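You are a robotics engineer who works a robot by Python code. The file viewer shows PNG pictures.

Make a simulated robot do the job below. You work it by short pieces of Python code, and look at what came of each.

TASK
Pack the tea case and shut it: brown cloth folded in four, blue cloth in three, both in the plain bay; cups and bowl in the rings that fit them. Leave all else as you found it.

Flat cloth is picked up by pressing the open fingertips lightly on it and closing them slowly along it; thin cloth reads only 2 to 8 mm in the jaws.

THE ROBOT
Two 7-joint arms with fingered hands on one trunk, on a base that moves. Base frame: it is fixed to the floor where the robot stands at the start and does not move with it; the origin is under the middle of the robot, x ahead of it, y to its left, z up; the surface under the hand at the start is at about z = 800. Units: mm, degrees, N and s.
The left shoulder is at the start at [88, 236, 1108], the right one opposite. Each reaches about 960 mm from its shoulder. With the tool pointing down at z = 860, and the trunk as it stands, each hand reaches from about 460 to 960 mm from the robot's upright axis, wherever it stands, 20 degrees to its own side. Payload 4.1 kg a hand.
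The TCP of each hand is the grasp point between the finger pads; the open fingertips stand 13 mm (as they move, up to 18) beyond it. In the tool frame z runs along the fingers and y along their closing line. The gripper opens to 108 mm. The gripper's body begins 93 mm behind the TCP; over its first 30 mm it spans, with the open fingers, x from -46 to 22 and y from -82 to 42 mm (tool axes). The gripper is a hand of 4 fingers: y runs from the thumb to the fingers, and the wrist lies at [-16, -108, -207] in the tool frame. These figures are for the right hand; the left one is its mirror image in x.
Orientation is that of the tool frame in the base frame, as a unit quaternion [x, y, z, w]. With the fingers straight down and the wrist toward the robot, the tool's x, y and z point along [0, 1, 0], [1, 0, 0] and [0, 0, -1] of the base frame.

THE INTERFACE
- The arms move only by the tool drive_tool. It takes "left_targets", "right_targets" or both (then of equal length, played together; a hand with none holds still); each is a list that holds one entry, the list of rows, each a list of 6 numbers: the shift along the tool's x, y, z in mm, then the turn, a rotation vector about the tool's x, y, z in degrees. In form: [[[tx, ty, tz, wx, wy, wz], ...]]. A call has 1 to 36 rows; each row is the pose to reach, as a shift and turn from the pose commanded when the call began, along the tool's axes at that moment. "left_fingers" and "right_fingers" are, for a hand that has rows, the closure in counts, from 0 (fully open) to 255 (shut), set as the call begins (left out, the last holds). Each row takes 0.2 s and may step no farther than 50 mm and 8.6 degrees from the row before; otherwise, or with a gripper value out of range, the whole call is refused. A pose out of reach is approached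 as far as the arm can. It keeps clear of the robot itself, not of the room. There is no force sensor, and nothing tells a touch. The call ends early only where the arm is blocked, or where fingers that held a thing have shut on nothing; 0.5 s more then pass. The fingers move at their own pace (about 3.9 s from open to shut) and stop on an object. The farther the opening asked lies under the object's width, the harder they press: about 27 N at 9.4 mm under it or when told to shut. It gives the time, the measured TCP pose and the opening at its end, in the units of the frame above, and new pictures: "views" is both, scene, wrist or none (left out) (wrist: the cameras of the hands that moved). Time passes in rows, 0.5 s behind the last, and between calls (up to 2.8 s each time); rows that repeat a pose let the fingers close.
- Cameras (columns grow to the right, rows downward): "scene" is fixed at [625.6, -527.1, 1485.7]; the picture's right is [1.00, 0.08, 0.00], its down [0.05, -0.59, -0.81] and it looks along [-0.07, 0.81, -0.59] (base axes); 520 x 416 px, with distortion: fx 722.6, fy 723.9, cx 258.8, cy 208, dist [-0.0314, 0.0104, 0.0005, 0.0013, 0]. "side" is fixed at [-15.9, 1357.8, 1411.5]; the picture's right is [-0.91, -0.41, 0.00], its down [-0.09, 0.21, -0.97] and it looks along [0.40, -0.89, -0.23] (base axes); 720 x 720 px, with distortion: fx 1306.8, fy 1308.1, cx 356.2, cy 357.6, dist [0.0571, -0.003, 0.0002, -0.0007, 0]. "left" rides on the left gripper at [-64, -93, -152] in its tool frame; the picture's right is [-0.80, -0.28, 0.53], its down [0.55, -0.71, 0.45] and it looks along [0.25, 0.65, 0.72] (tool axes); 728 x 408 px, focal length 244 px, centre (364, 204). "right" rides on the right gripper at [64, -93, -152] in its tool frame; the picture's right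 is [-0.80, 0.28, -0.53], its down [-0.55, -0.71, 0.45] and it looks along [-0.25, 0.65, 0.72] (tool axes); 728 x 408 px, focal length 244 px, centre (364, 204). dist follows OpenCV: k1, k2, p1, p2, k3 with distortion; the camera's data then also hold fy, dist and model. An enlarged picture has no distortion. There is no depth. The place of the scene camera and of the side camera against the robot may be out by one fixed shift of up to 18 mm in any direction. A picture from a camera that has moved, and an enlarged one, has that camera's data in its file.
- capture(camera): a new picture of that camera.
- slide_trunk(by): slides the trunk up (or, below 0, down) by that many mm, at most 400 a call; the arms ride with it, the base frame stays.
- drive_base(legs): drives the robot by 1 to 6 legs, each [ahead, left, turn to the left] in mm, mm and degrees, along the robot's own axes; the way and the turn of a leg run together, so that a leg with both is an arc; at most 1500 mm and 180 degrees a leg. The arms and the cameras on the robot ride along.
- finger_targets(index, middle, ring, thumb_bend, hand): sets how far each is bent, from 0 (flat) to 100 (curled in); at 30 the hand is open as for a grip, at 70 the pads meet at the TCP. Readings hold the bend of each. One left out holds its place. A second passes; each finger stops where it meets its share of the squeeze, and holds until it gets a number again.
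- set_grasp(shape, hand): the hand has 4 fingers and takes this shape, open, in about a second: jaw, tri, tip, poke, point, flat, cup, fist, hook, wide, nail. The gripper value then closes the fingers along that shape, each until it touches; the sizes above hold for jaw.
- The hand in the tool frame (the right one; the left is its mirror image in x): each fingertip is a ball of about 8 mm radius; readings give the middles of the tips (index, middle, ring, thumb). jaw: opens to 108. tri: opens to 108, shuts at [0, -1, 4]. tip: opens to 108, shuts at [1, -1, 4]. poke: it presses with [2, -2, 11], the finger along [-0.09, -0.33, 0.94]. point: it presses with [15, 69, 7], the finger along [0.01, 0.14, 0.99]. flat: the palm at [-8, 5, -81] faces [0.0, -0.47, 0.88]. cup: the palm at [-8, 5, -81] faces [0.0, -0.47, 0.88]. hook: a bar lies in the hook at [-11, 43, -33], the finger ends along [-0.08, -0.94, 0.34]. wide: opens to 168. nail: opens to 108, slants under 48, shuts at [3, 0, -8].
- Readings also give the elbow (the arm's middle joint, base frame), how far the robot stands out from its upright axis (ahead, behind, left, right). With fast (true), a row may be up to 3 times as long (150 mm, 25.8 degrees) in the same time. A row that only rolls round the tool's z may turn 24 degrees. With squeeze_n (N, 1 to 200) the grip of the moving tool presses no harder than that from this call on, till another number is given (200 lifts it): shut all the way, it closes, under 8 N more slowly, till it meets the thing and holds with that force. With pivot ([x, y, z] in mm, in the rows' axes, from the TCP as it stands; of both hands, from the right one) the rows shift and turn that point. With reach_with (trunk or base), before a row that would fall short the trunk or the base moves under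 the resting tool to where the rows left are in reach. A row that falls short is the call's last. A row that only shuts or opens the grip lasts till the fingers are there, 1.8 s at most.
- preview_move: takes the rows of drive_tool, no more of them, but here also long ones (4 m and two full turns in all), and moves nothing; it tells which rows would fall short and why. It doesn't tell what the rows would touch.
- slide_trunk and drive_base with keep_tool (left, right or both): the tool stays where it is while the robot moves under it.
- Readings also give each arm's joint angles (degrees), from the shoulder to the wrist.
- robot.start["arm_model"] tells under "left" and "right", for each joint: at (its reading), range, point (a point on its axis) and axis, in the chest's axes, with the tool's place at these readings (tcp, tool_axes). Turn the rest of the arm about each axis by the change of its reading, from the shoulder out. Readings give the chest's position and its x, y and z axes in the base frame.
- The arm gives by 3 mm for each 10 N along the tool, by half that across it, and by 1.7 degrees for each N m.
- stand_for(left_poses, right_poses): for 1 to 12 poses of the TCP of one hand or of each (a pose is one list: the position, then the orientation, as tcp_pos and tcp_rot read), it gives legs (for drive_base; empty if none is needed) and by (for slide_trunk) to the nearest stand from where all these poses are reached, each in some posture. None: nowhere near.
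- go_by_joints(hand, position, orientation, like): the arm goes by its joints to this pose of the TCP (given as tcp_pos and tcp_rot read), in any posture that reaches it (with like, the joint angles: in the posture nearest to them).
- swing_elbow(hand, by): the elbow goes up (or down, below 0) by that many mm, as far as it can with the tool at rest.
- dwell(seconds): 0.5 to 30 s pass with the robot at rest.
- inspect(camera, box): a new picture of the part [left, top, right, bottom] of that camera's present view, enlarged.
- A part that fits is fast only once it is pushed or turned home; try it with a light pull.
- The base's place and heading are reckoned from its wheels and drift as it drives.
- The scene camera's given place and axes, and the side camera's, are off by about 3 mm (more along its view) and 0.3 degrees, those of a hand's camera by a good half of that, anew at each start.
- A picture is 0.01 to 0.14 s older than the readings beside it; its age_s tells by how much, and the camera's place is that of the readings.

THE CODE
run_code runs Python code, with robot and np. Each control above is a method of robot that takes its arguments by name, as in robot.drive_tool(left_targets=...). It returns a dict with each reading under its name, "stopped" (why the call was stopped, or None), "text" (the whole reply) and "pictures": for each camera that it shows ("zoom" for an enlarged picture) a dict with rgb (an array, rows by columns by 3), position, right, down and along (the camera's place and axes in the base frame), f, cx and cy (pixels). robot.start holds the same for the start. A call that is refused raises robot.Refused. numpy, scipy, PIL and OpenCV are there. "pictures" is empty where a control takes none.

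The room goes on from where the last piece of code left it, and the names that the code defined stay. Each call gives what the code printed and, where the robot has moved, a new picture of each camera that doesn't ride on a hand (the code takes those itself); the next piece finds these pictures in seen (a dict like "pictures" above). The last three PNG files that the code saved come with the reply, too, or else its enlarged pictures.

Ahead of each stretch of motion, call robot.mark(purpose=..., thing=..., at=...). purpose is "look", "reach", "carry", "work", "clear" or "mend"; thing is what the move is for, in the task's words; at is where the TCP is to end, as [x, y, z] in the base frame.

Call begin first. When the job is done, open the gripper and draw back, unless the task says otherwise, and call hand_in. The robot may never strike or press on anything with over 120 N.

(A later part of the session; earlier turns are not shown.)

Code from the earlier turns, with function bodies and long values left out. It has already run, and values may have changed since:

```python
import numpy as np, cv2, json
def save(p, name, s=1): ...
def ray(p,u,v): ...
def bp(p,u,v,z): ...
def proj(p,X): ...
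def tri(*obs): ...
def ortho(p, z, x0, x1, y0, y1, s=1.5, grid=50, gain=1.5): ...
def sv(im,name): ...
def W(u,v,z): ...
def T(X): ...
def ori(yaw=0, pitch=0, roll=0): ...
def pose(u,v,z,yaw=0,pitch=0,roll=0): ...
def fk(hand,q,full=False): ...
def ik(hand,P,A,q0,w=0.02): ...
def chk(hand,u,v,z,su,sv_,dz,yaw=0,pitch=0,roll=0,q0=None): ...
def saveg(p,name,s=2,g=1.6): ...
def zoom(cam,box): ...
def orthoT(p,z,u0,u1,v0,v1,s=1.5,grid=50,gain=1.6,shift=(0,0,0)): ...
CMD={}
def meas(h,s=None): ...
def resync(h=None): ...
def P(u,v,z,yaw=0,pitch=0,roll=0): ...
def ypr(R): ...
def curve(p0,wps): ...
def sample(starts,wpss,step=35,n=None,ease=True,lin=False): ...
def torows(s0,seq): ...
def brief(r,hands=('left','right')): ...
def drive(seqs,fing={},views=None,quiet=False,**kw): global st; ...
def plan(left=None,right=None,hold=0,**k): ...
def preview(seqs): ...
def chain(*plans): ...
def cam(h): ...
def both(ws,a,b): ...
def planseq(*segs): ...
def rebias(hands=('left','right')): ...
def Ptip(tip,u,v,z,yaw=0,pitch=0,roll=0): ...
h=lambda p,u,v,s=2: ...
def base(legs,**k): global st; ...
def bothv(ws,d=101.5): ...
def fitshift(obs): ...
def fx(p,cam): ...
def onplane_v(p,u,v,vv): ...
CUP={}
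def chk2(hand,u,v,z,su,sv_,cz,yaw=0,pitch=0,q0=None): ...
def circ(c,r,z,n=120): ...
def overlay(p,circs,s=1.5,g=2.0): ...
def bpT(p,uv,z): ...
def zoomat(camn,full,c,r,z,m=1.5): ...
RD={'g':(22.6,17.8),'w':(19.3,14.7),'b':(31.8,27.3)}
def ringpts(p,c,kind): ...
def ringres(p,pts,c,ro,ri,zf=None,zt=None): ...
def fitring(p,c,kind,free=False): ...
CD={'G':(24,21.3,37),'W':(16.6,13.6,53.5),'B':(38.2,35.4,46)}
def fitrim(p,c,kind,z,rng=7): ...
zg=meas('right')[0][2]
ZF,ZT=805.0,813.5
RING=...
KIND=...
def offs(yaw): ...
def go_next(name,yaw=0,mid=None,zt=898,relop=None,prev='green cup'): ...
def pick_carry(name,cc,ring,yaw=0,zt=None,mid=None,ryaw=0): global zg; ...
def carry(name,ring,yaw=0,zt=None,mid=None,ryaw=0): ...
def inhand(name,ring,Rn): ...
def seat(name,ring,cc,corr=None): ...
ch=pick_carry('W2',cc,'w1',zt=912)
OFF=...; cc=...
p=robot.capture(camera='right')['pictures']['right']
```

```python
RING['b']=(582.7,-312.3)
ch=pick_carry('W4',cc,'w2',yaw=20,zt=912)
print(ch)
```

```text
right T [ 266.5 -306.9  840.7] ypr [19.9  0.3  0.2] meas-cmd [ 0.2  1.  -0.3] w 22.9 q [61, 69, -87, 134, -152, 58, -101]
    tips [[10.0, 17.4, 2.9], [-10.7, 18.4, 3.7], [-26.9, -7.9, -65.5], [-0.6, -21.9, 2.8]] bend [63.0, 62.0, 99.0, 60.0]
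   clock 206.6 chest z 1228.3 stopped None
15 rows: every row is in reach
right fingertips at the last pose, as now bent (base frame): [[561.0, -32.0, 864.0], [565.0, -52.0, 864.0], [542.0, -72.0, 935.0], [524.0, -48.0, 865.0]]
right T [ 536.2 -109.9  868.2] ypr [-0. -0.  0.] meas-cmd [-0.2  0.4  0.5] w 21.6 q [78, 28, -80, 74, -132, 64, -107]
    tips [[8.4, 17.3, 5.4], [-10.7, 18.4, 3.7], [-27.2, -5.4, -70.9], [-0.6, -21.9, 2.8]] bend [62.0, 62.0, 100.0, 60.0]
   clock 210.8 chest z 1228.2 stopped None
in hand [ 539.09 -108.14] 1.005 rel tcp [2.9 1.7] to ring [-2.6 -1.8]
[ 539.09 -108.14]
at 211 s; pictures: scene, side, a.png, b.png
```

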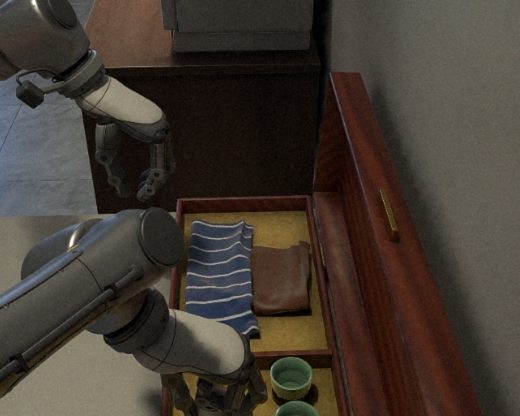

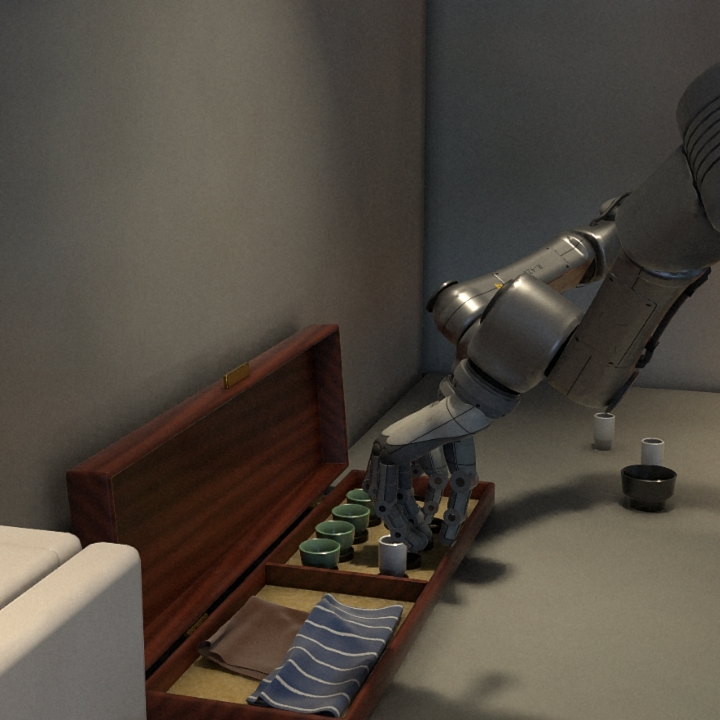

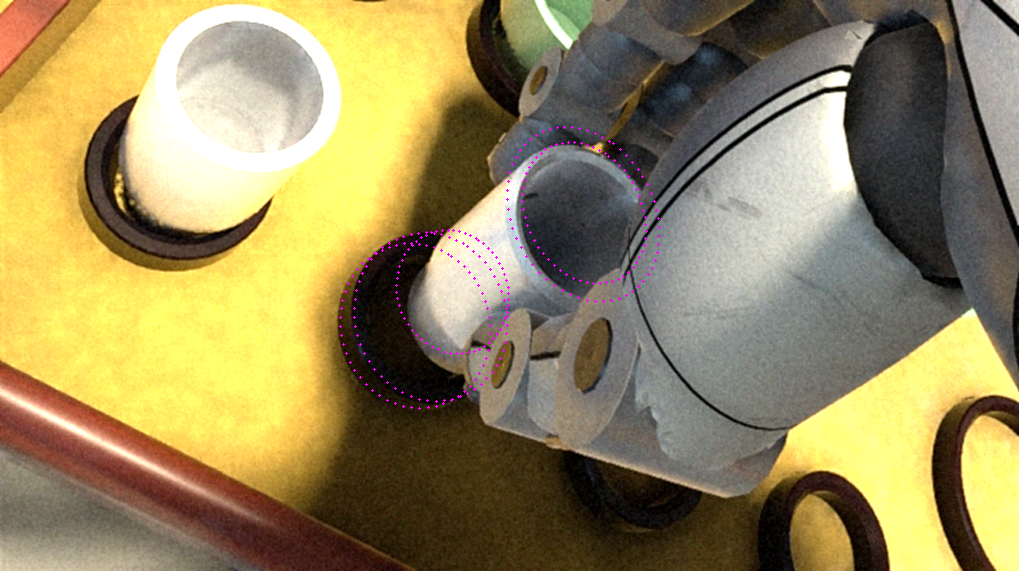

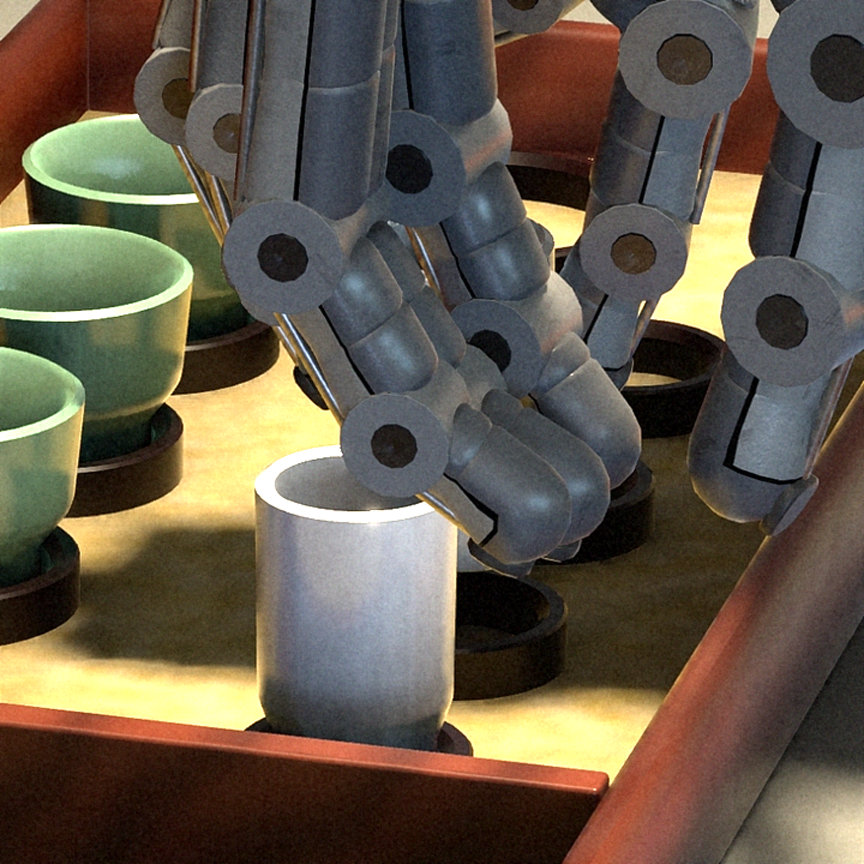

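```python
print(T(meas('right')[0]), zg, CD, RD, ZF, ZT)
Rn=robot.capture(camera='right')['pictures']['right']
p=T(meas('right')[0]); ro,ri,H=CD['W']; zr=800+H+p[2]-zg
Z=zoomat('right',Rn,p[:2],ro,zr-22,2.4)
saveg(Z,'a.png',1.4,3)
c2=p[:2]+[0,0]
sv(overlay(Z,[circ(c2,ro,zr),circ(c2,ri,zr),circ(c2,13.7,zr-H),circ(RING['w2'],RD['w'][0],ZT),circ(RING['w2'],RD['w'][1],ZT)],1.4,3),'b.png')
print(Z['rgb'].shape, zr)
```

```text
[ 536.20749003 -109.86618059  868.2       ] 840.7 {'G': (24, 21.3, 37), 'W': (16.4, 13.3, 53.5), 'B': (38.2, 35.4, 46)} {'g': (22.6, 17.8), 'w': (19.3, 14.7), 'b': (31.8, 27.3)} 805.0 813.5
(408, 728, 3) 881.0
at 211 s; pictures: a.png, b.png
```

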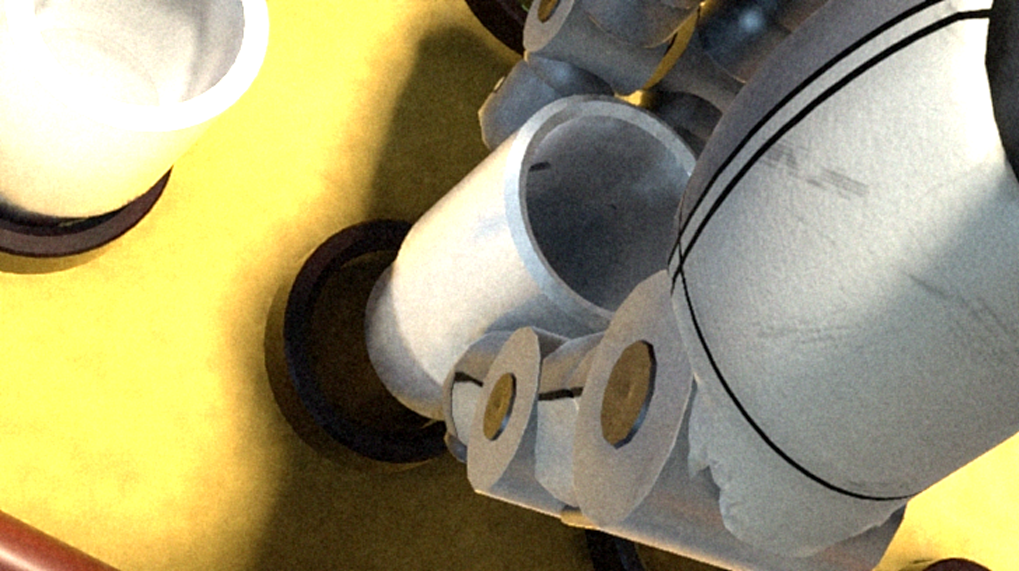

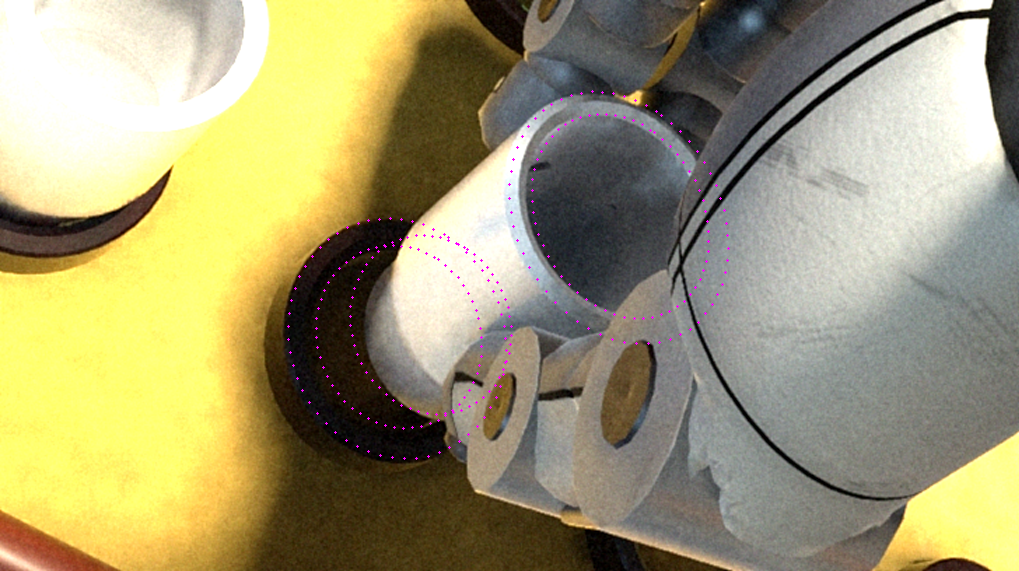

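```python
ok=seat('W4','w2',None,corr=[0.6,0.6])
print(ok)
Rn=robot.capture(camera='right')['pictures']['right']
p=T(meas('right')[0]); ro,ri,H=CD['W']; zr=800+H+p[2]-zg
Z=zoomat('right',Rn,p[:2],ro,zr-25,2.6)
saveg(Z,'c.png',1.2,3)
if ok:
    OFF=np.array([-8.,-6.]); cc=go_next('W3',yaw=-5,zt=902)
```

```text
right T [ 536.8 -109.6  848.2] ypr [-0. -0.  0.] meas-cmd [ 0.  -0.4  1.9] w 22.1 q [76, 27, -81, 73, -133, 62, -106]
    tips [[8.4, 17.3, 5.4], [-10.7, 18.4, 3.7], [-27.2, -5.4, -70.9], [-0.6, -21.9, 2.8]] bend [62.0, 62.0, 100.0, 60.0]
   clock 212.3 chest z 1228.2 stopped None
bottom at 807.5
True
20 rows: every row is in reach
right fingertips at the last pose, as now bent (base frame): [[360.0, -522.0, 886.0], [362.0, -541.0, 887.0], [339.0, -559.0, 962.0], [322.0, -533.0, 888.0]]
right T [ 276.2 -569.9  891.8] ypr [-5.1  0.1  0.1] meas-cmd [ 0.1 -1.  -0.2] w 46.0 q [58, 103, -88, 122, -136, 32, -111]
    tips [[9.7, 30.7, 4.2], [-8.8, 30.2, 3.6], [-26.9, -6.8, -60.8], [-3.1, -30.9, 2.3]] bend [53.0, 53.0, 95.0, 52.0]
   clock 218.3 chest z 1228.2 stopped None
W3 guess [ 276.1 -569. ] fit [ 276.74 -567.54] 1.513
at 218 s; pictures: scene, side, c.png, a.png
```

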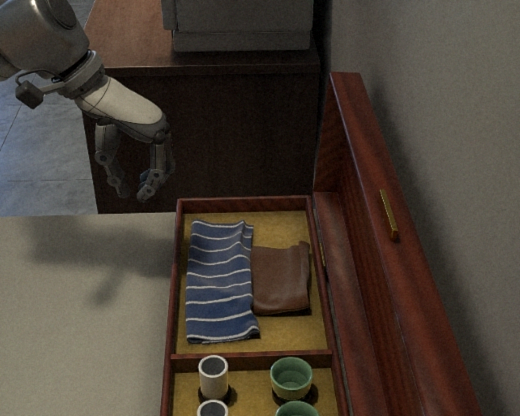

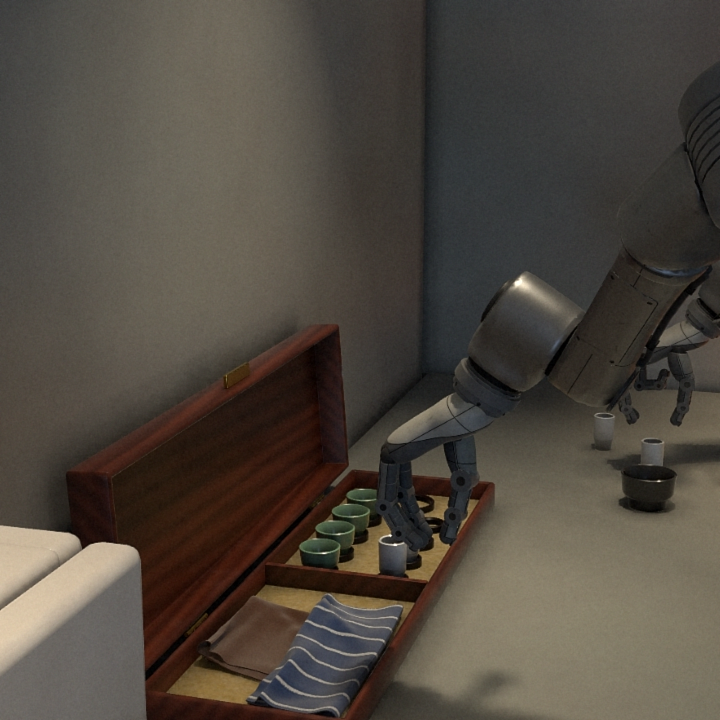

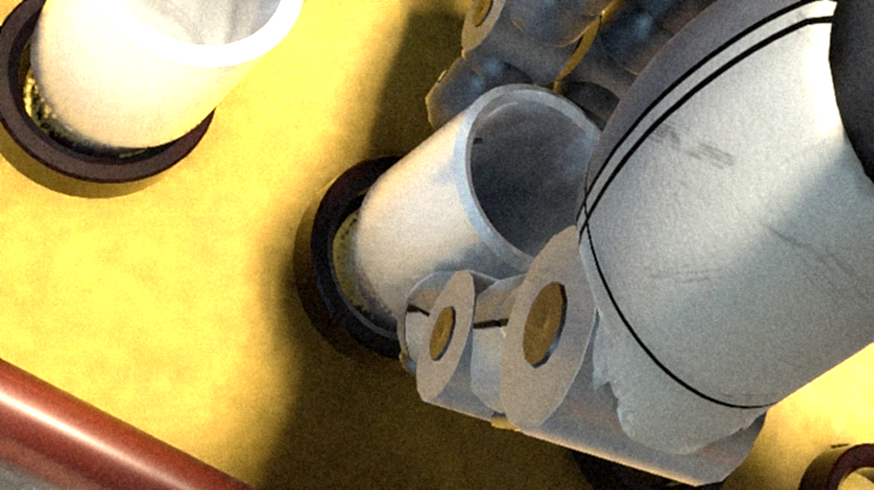

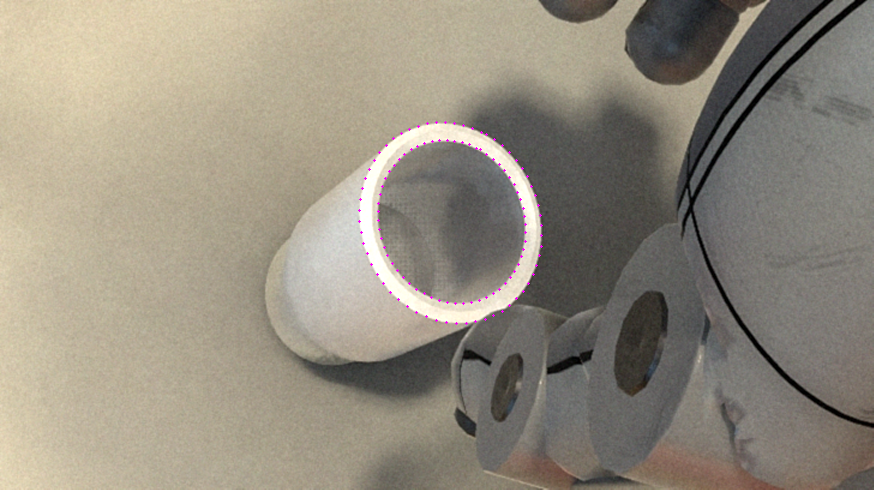

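```python
ch=pick_carry('W3',cc,'w3',yaw=-5,zt=910)
print(ch)
```

```text
right T [ 277.5 -567.4  840. ] ypr [-5.1  0.1  0.1] meas-cmd [ 0.7  0.4 -1. ] w 23.4 q [52, 97, -87, 120, -147, 33, -101]
    tips [[9.6, 16.6, 4.7], [-8.7, 17.2, 4.3], [-25.9, -6.1, -69.0], [-0.2, -22.1, 2.9]] bend [63.0, 63.0, 100.0, 59.0]
   clock 221.7 chest z 1228.2 stopped None
19 rows: every row is in reach
right fingertips at the last pose, as now bent (base frame): [[568.0, -96.0, 864.0], [571.0, -115.0, 864.0], [550.0, -135.0, 937.0], [531.0, -111.0, 865.0]]
right T [ 535.1 -174.2  868. ] ypr [-0.1 -0.   0. ] meas-cmd [-1.1  0.1  1. ] w 23.9 q [77, 37, -82, 80, -131, 61, -108]
    tips [[9.6, 16.6, 4.7], [-8.7, 17.2, 4.3], [-27.4, -5.1, -71.3], [-0.2, -22.1, 2.9]] bend [63.0, 63.0, 100.0, 59.0]
   clock 226.8 chest z 1226.9 stopped None
in hand [ 534.16 -173.83] 1.045 rel tcp [-0.9  0.4] to ring [ 2.1 -0.1]
[ 534.16 -173.83]
at 227 s; pictures: scene, side, a.png, b.png
```

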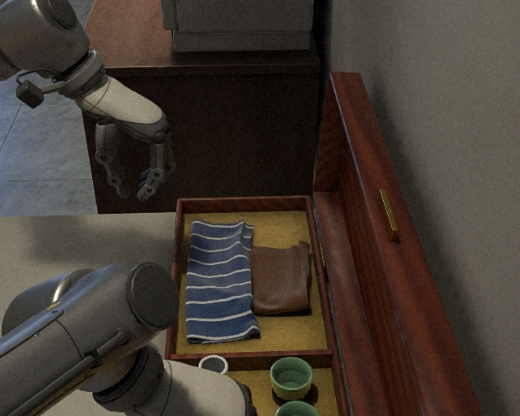

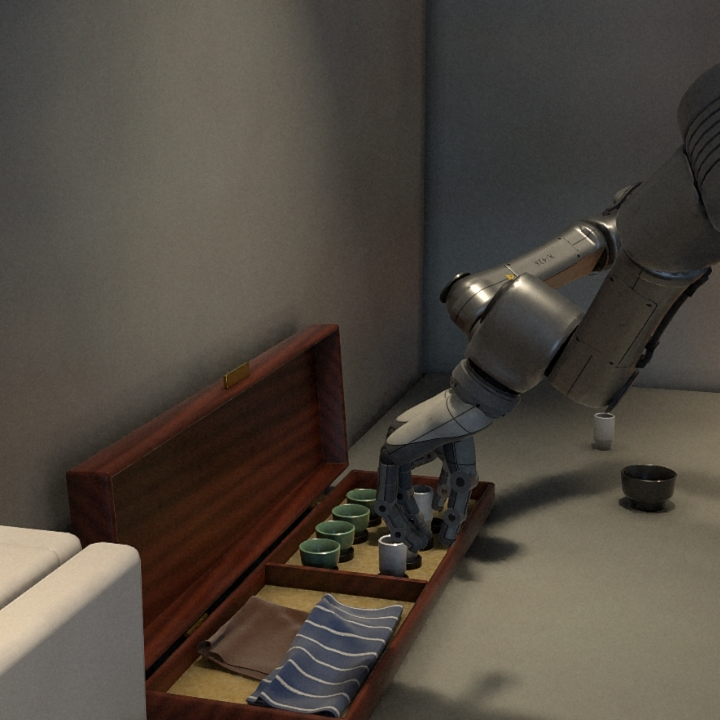

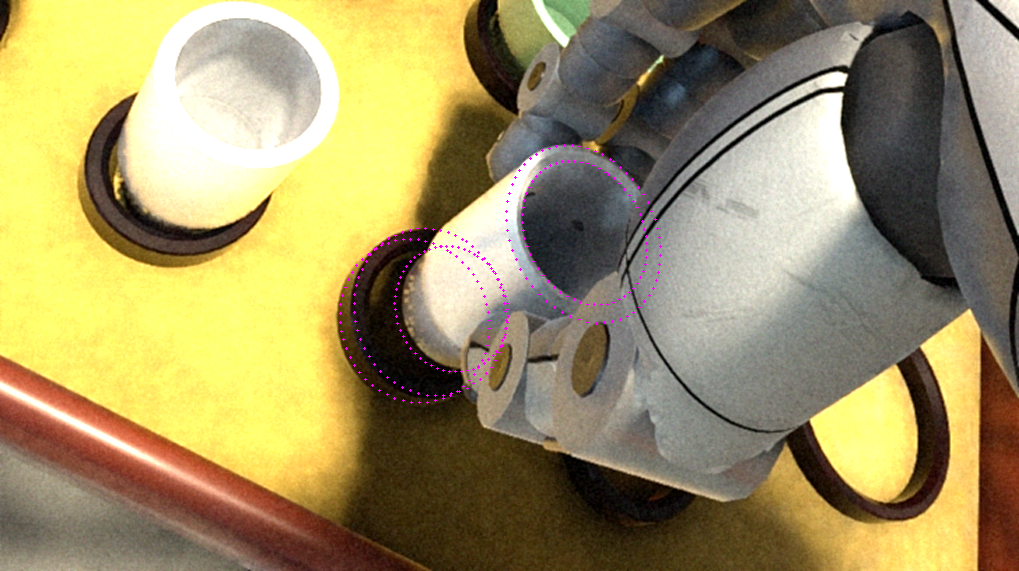

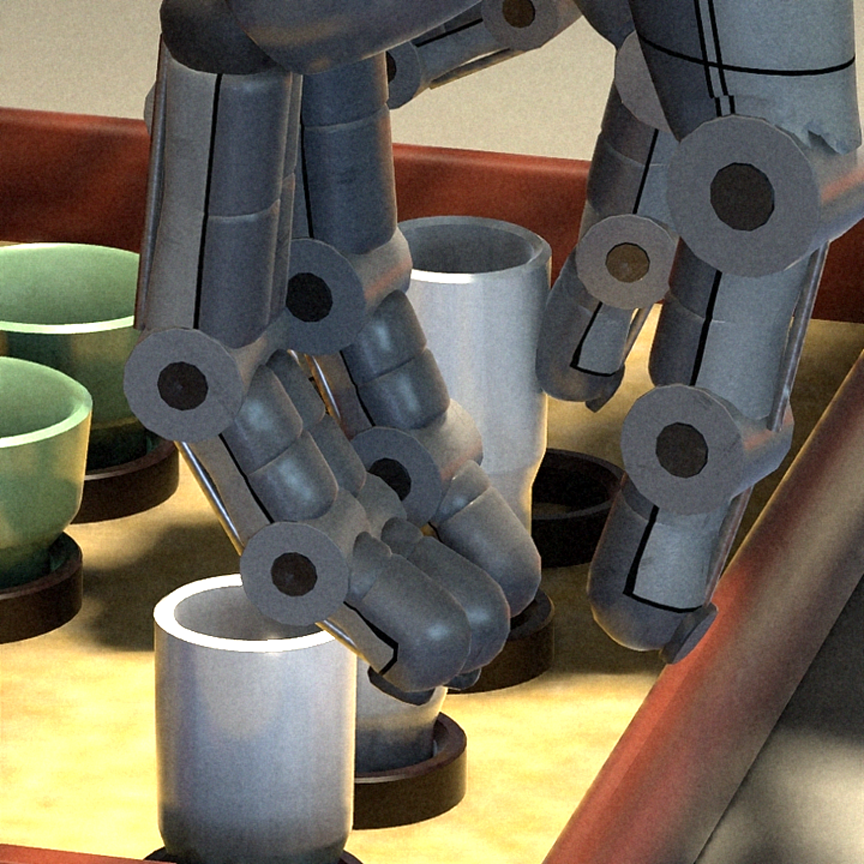

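```python
ok=seat('W3','w3',ch,corr=[1.8,0.1])
print(ok)
Rn=robot.capture(camera='right')['pictures']['right']
p=T(meas('right')[0]); ro,ri,H=CD['W']; zr=800+H+p[2]-zg
Z=zoomat('right',Rn,p[:2],ro,zr-25,2.6)
saveg(Z,'c.png',1.2,3)
if ok:
    OFF=np.array([-9.,-3.]); cc=go_next('W1',yaw=-20,zt=902)
```

```text
right T [ 537.7 -174.   847.3] ypr [-0.1 -0.   0. ] meas-cmd [0.8 0.1 1.7] w 22.9 q [75, 35, -82, 78, -132, 59, -108]
    tips [[9.6, 16.6, 4.7], [-8.7, 17.2, 4.3], [-27.4, -5.1, -71.3], [-0.2, -22.1, 2.9]] bend [63.0, 63.0, 100.0, 60.0]
   clock 228.3 chest z 1226.9 stopped None
bottom at 807.3
True
21 rows: every row is in reach
right fingertips at the last pose, as now bent (base frame): [[459.0, -632.0, 888.0], [455.0, -650.0, 888.0], [430.0, -663.0, 963.0], [419.0, -634.0, 889.0]]
right T [ 360.5 -687.   891.6] ypr [-19.8  -0.    0.3] meas-cmd [ 1.3 -0.3 -0.4] w 45.0 q [59, 98, -89, 96, -114, 28, -126]
    tips [[9.2, 29.8, 4.2], [-9.1, 30.8, 3.8], [-26.5, -8.0, -59.4], [-2.2, -30.5, 3.2]] bend [53.0, 54.0, 95.0, 54.0]
   clock 234.5 chest z 1228.2 stopped None
W1 guess [ 359.2 -686.6] fit [ 360.03 -688.44] 1.377
at 235 s; pictures: scene, side, c.png, a.png
```

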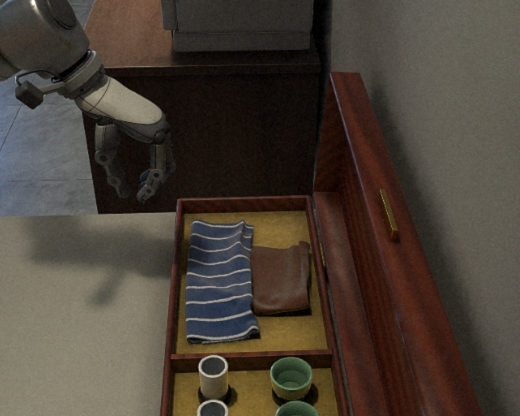

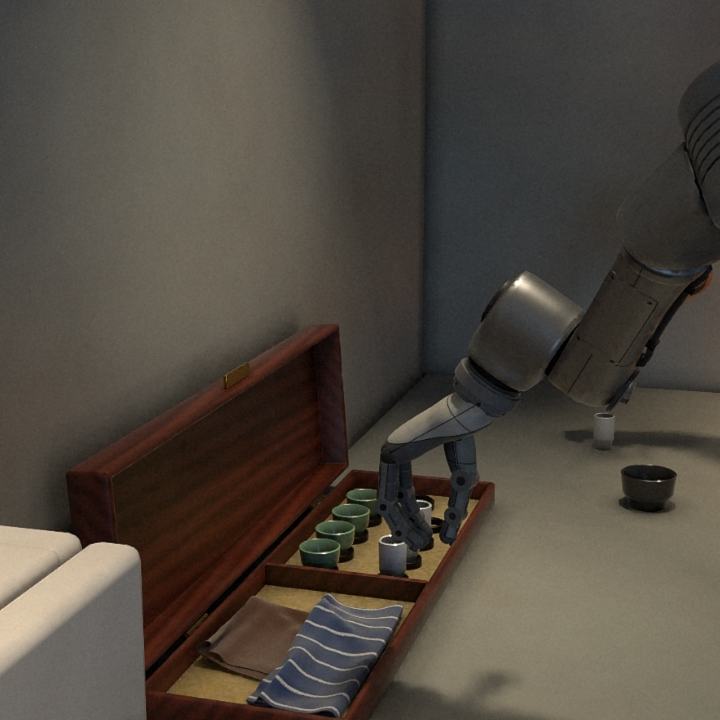

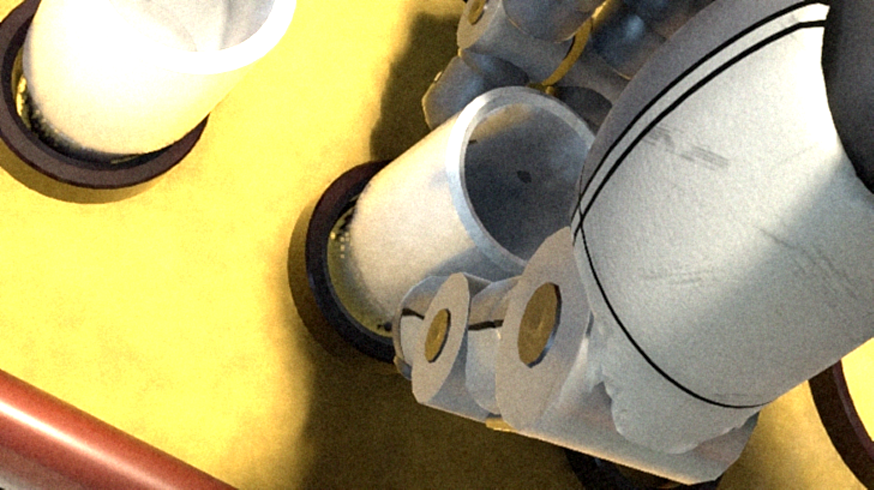

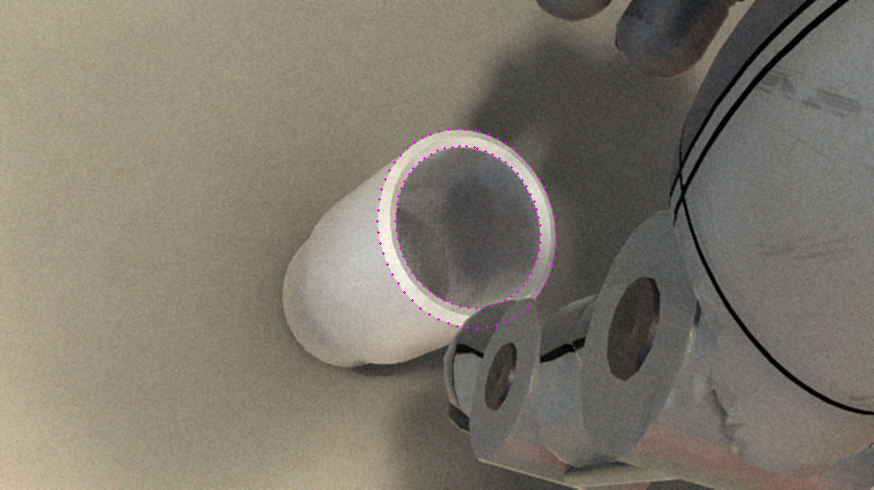

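```python
ch=pick_carry('W1',cc,'w4',yaw=-20,zt=910)
print(ch)
```

```text
right T [ 359.7 -688.   840.7] ypr [-19.8  -0.    0.3] meas-cmd [-0.3  0.7 -0.3] w 25.0 q [55, 93, -89, 93, -122, 25, -119]
    tips [[9.7, 19.4, 4.1], [-10.2, 20.0, 3.4], [-27.2, -5.0, -67.9], [-1.4, -20.6, 2.9]] bend [61.0, 61.0, 100.0, 61.0]
   clock 237.8 chest z 1228.2 stopped None
20 rows: every row is in reach
right fingertips at the last pose, as now bent (base frame): [[578.0, -160.0, 865.0], [581.0, -179.0, 865.0], [558.0, -199.0, 938.0], [540.0, -175.0, 866.0]]
right T [ 535.7 -239.   869. ] ypr [ 0.1  0.2 -0.1] meas-cmd [-0.3 -0.8  1.3] w 24.2 q [75, 44, -82, 84, -130, 56, -111]
    tips [[9.7, 19.4, 4.1], [-9.5, 18.8, 3.3], [-27.3, -5.5, -70.4], [-1.4, -20.6, 2.9]] bend [61.0, 62.0, 100.0, 61.0]
   clock 243.1 chest z 1230.4 stopped None
in hand [ 536.25 -238.73] 1.086 rel tcp [0.6 0.2] to ring [-0.1  0.9]
[ 536.25 -238.73]
at 243 s; pictures: scene, side, a.png, b.png
```

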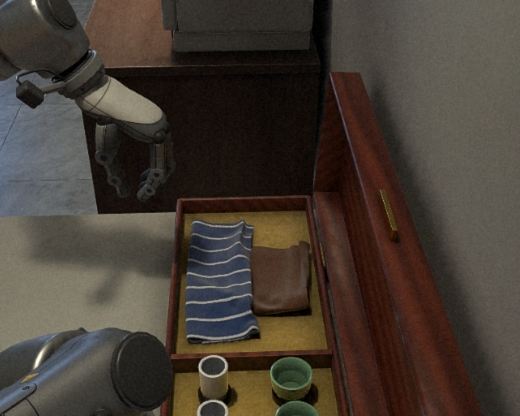

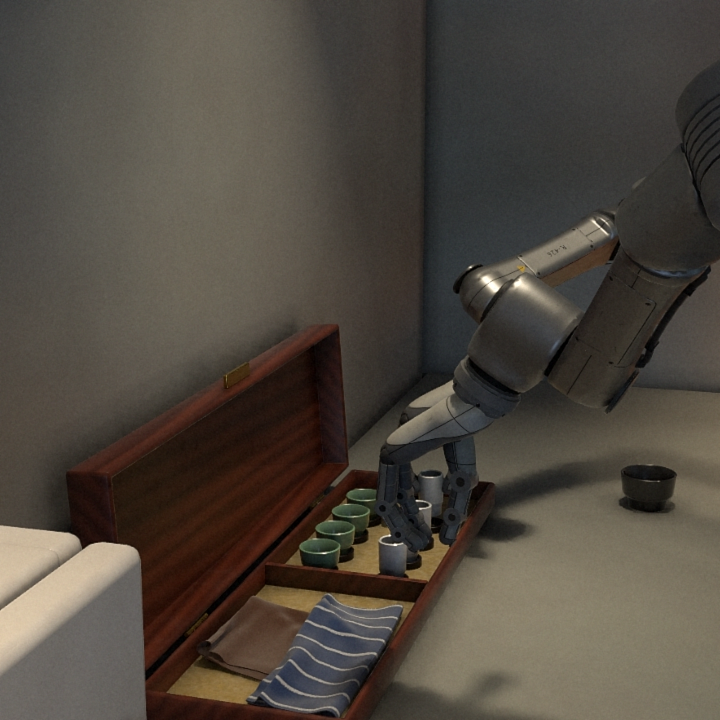

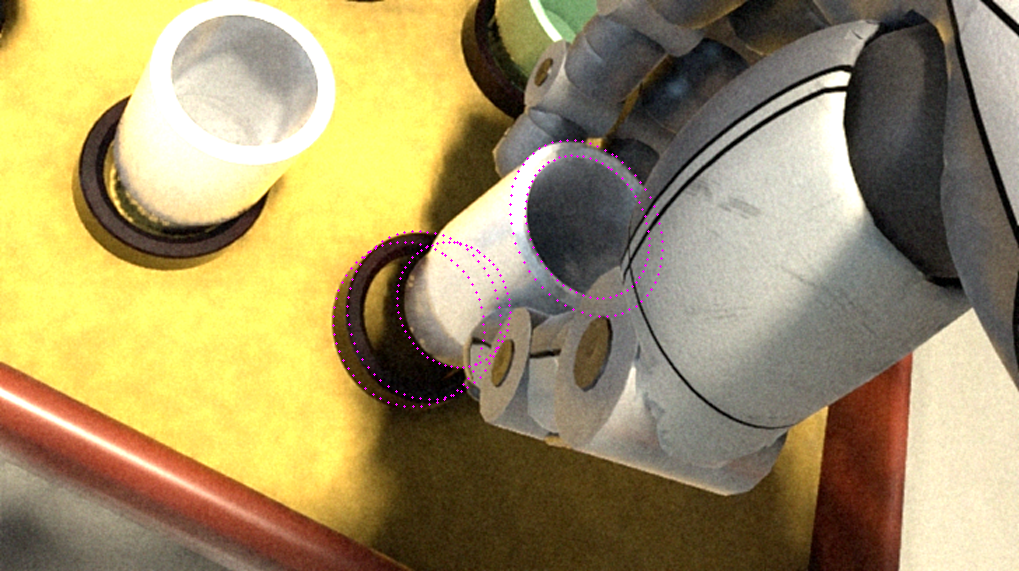

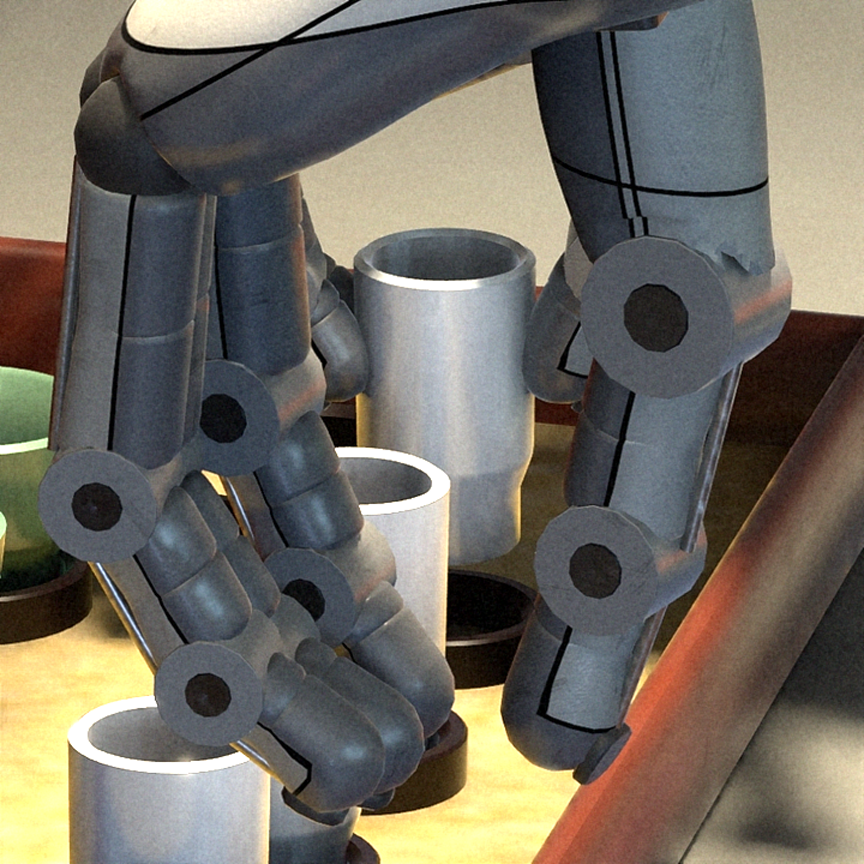

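```python
ok=seat('W1','w4',ch,corr=[0.2,1.0])
print(ok)
Rn=robot.capture(camera='right')['pictures']['right']
p=T(meas('right')[0]); ro,ri,H=CD['W']; zr=800+H+p[2]-zg
Z=zoomat('right',Rn,p[:2],ro,zr-25,2.6)
saveg(Z,'c.png',1.2,3)
if ok:
    k=KIND['B']; c=np.array([273.,-432.]); yaw=20; p0=T(CMD['right'][0]); d=c-p0[:2]; d/=np.linalg.norm(d)
    robot.mark(purpose='clear',thing='white cup',at=[float(a) for a in W(*(p0[:2]+15*d),895)])
    pl=planseq(dict(right=[CMD['right']],n=1,hold=1),dict(right=[P(p0[0],p0[1],p0[2]+28),P(*(p0[:2]+15*d),895,1)],n=3))
    r=drive(pl,{'right':148})
    robot.mark(purpose='reach',thing='bowl',at=[float(a) for a in W(c[0],c[1],k['zg'])])
    pl=plan(right=[P(*(p0[:2]+70*d),904,4),P(*(c-45*d),902,yaw-2),P(c[0],c[1],k['zh'],yaw)],step=34)
    pv=preview(pl)
    if 'every row' in pv['text']:
        r=drive(pl,{'right':k['op']},views='wrist'); Rn=r['pictures']['right']
        ro,ri,H=CD['B']; Z=zoomat('right',Rn,c,ro,800+H,1.7); cc,s_=fitrim(Z,c,'B',800+H,9); print('fit',cc,s_)
        sv(overlay(Z,[circ(cc,ro,800+H),circ(cc,ri,800+H)],1.3,3.5),'a.png')
```

```text
right T [ 535.7 -237.6  847.9] ypr [ 0.1  0.2 -0.1] meas-cmd [-0.1  0.4  1.6] w 23.7 q [73, 43, -83, 82, -132, 55, -110]
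    tips [[9.7, 19.4, 4.1], [-9.5, 18.8, 3.3], [-27.3, -5.5, -70.4], [-1.4, -20.6, 2.9]] bend [62.0, 62.0, 100.0, 61.0]
   clock 244.6 chest z 1230.4 stopped None
bottom at 807.2
True
right T [ 523.4 -246.8  895.3] ypr [ 1.1 -0.1 -0.2] meas-cmd [-0.4  0.   0.3] w 45.2 q [76, 48, -82, 88, -128, 58, -112]
    tips [[9.5, 30.2, 4.5], [-9.1, 30.0, 3.3], [-26.8, -8.4, -59.4], [-2.9, -30.7, 3.3]] bend [54.0, 53.0, 95.0, 53.0]
   clock 247.2 chest z 1230.4 stopped None
12 rows: every row is in reach
right fingertips at the last pose, as now bent (base frame): [[346.0, -374.0, 885.0], [354.0, -390.0, 885.0], [328.0, -423.0, 949.0], [297.0, -412.0, 886.0]]
right T [ 272.9 -432.1  889.4] ypr [20.1 -0.   0.3] meas-cmd [-0.1 -0.1 -0.6] w 90.2 q [62, 92, -88, 129, -136, 34, -123]
    tips [[8.3, 53.2, 4.4], [-9.1, 51.8, 3.7], [-26.8, -8.4, -59.4], [-6.2, -51.9, 2.9]] bend [36.0, 37.0, 95.0, 37.0]
   clock 250.5 chest z 1230.4 stopped None
fit [ 273.42 -432.14] 1.158
at 251 s; pictures: scene, side, c.png, a.png
```

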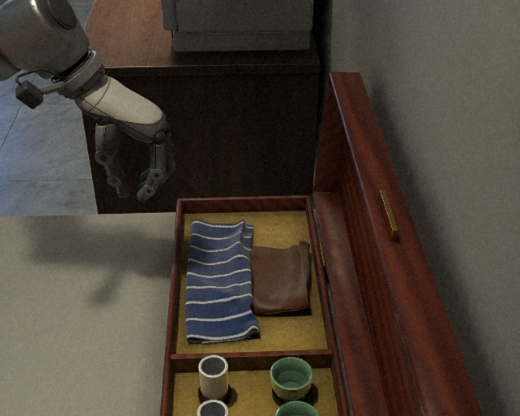

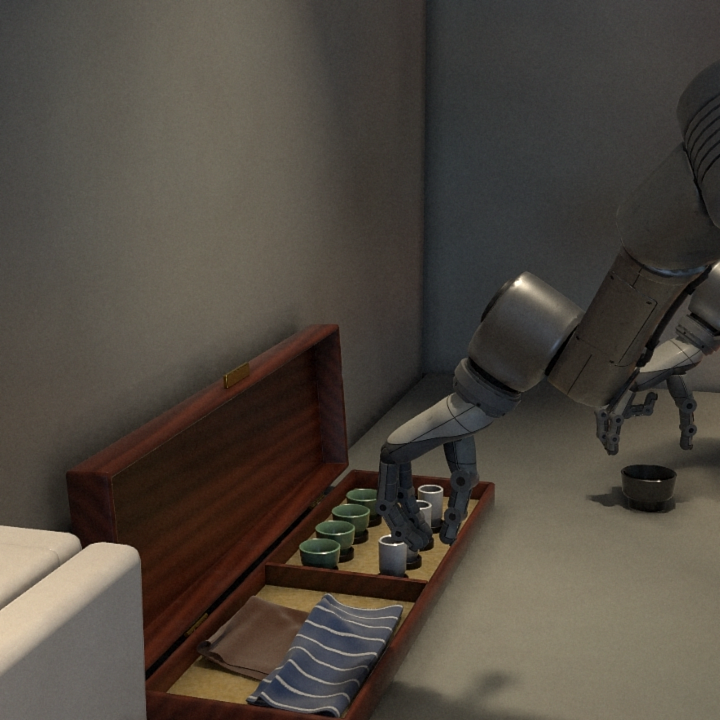

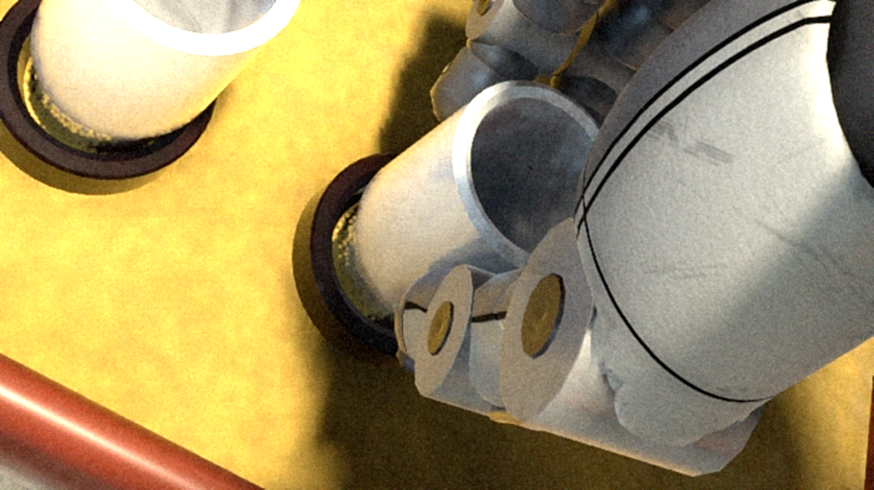

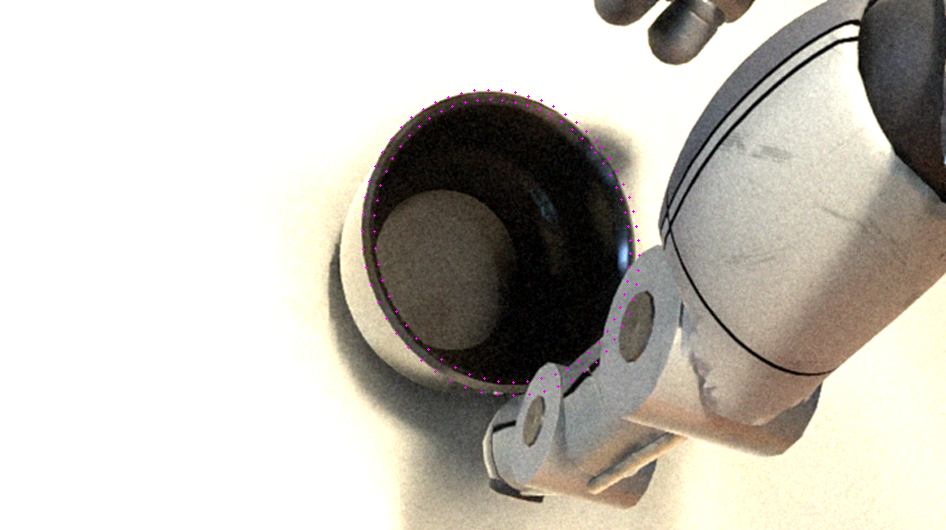

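```python
print(offs(0),offs(20))
yaw=20; g=np.array([273.2,-432.2])+2.0*np.array([-np.sin(np.radians(yaw)),np.cos(np.radians(yaw))])
ch=pick_carry('B',g-offs(yaw),'b',yaw=20,zt=900)
print(ch)
```

```text
[ 0.1 -0.2] [ 0.16237329 -0.15373651]
right T [ 273.  -430.   837.4] ypr [20.1 -0.   0.3] meas-cmd [ 0.5  0.3 -0.6] w 65.5 q [58, 87, -89, 127, -147, 34, -115]
    tips [[8.8, 40.5, 3.4], [-8.7, 41.3, 4.3], [-27.8, -7.0, -67.9], [-4.2, -41.2, 3.2]] bend [45.0, 46.0, 100.0, 46.0]
   clock 253.9 chest z 1227.2 stopped None
15 rows: every row is in reach
right fingertips at the last pose, as now bent (base frame): [[653.0, -225.0, 861.0], [655.0, -243.0, 861.0], [610.0, -267.0, 933.0], [574.0, -248.0, 862.0]]
right T [ 580.2 -313.   865.9] ypr [0.3 0.2 0.2] meas-cmd [-0.5 -0.7  1.5] w 65.5 q [74, 48, -85, 73, -121, 46, -124]
    tips [[8.9, 40.0, 4.6], [-8.7, 41.3, 4.3], [-26.8, -3.8, -71.0], [-4.2, -41.2, 3.2]] bend [46.0, 46.0, 100.0, 46.0]
   clock 258.1 chest z 1231.8 stopped None
in hand [ 580.99 -313.69] 0.884 rel tcp [ 0.8 -0.7] to ring [-0.2  1.8]
[ 580.99 -313.69]
at 258 s; pictures: scene, side, a.png, b.png
```

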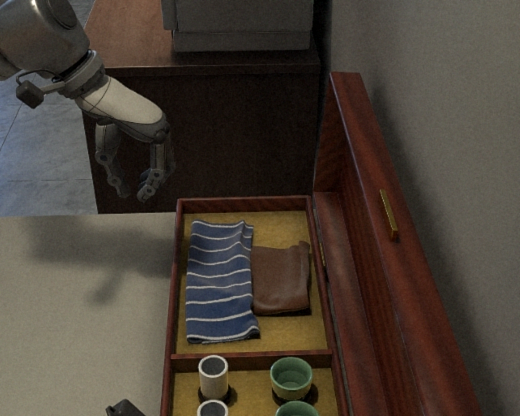

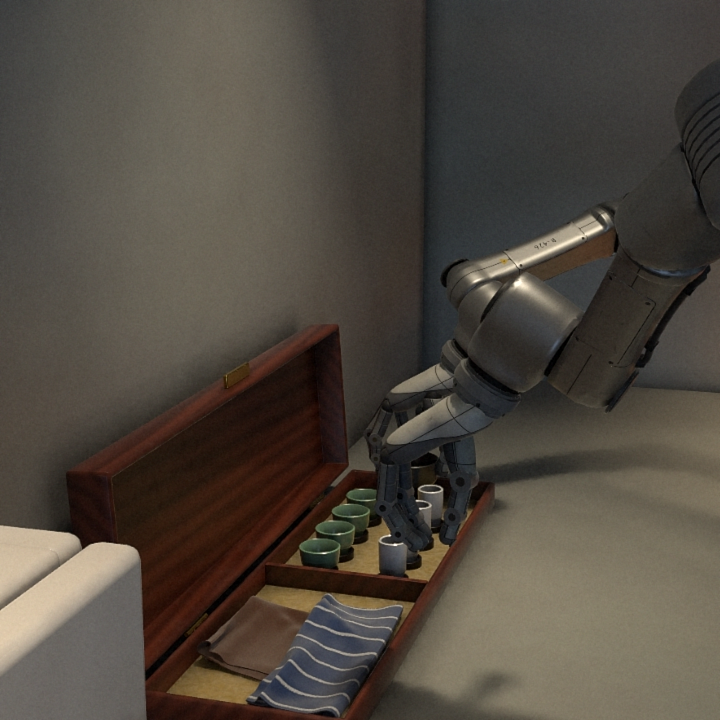

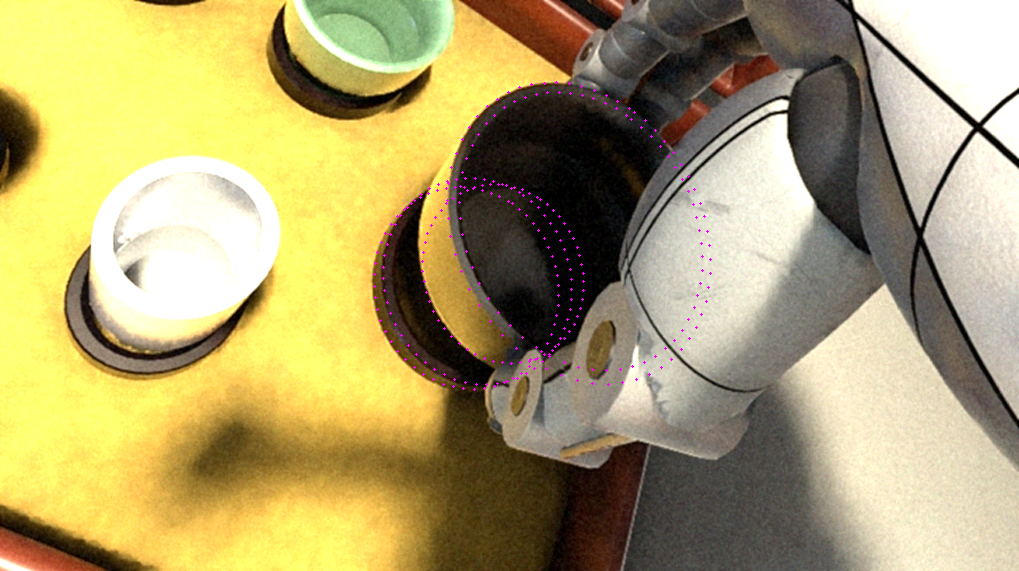

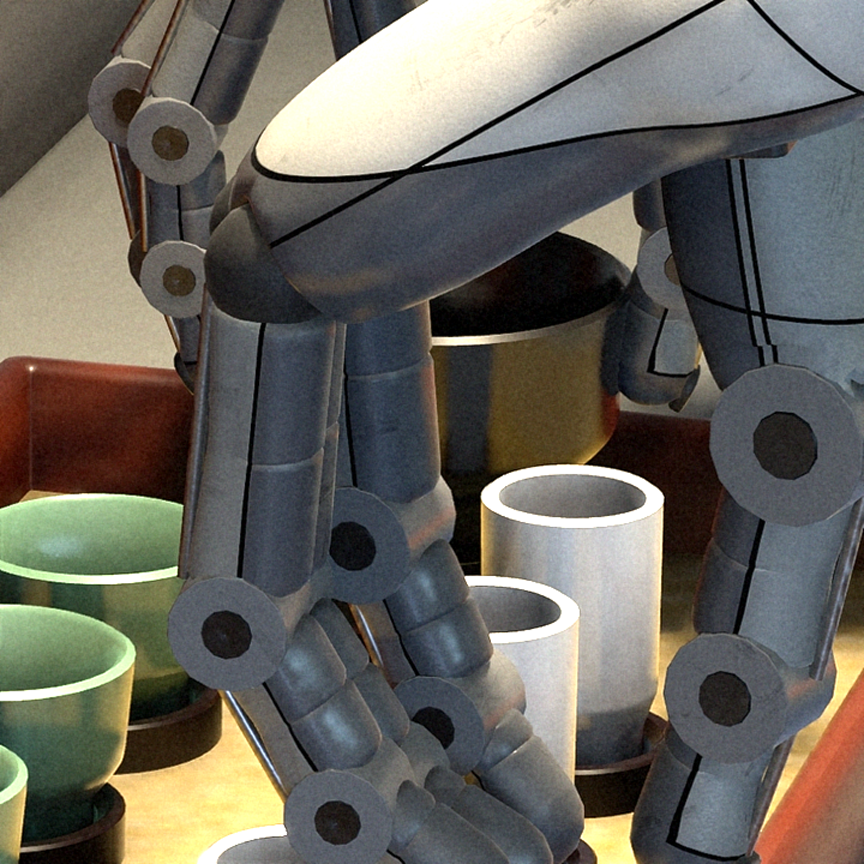

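```python
ok=seat('B','b',ch,corr=[0.1,1.6])
print(ok)
Rn=robot.capture(camera='right')['pictures']['right']
p=T(meas('right')[0]); ro,ri,H=CD['B']; zr=800+H+p[2]-zg
Z=zoomat('right',Rn,p[:2],ro,zr-20,1.6)
saveg(Z,'c.png',1.4,3.5)
saveg(Rn,'r.png',2,1.6)
```

```text
right T [ 580.3 -310.6  844.9] ypr [0.3 0.3 0.3] meas-cmd [-0.   0.8  1.9] w 65.5 q [72, 47, -85, 71, -122, 44, -123]
    tips [[9.4, 40.2, 3.5], [-8.7, 41.3, 4.3], [-26.8, -3.8, -71.0], [-4.2, -41.2, 3.2]] bend [46.0, 46.0, 100.0, 46.0]
   clock 259.6 chest z 1231.9 stopped None
bottom at 807.5
True
at 260 s; pictures: scene, side, c.png, r.png
```

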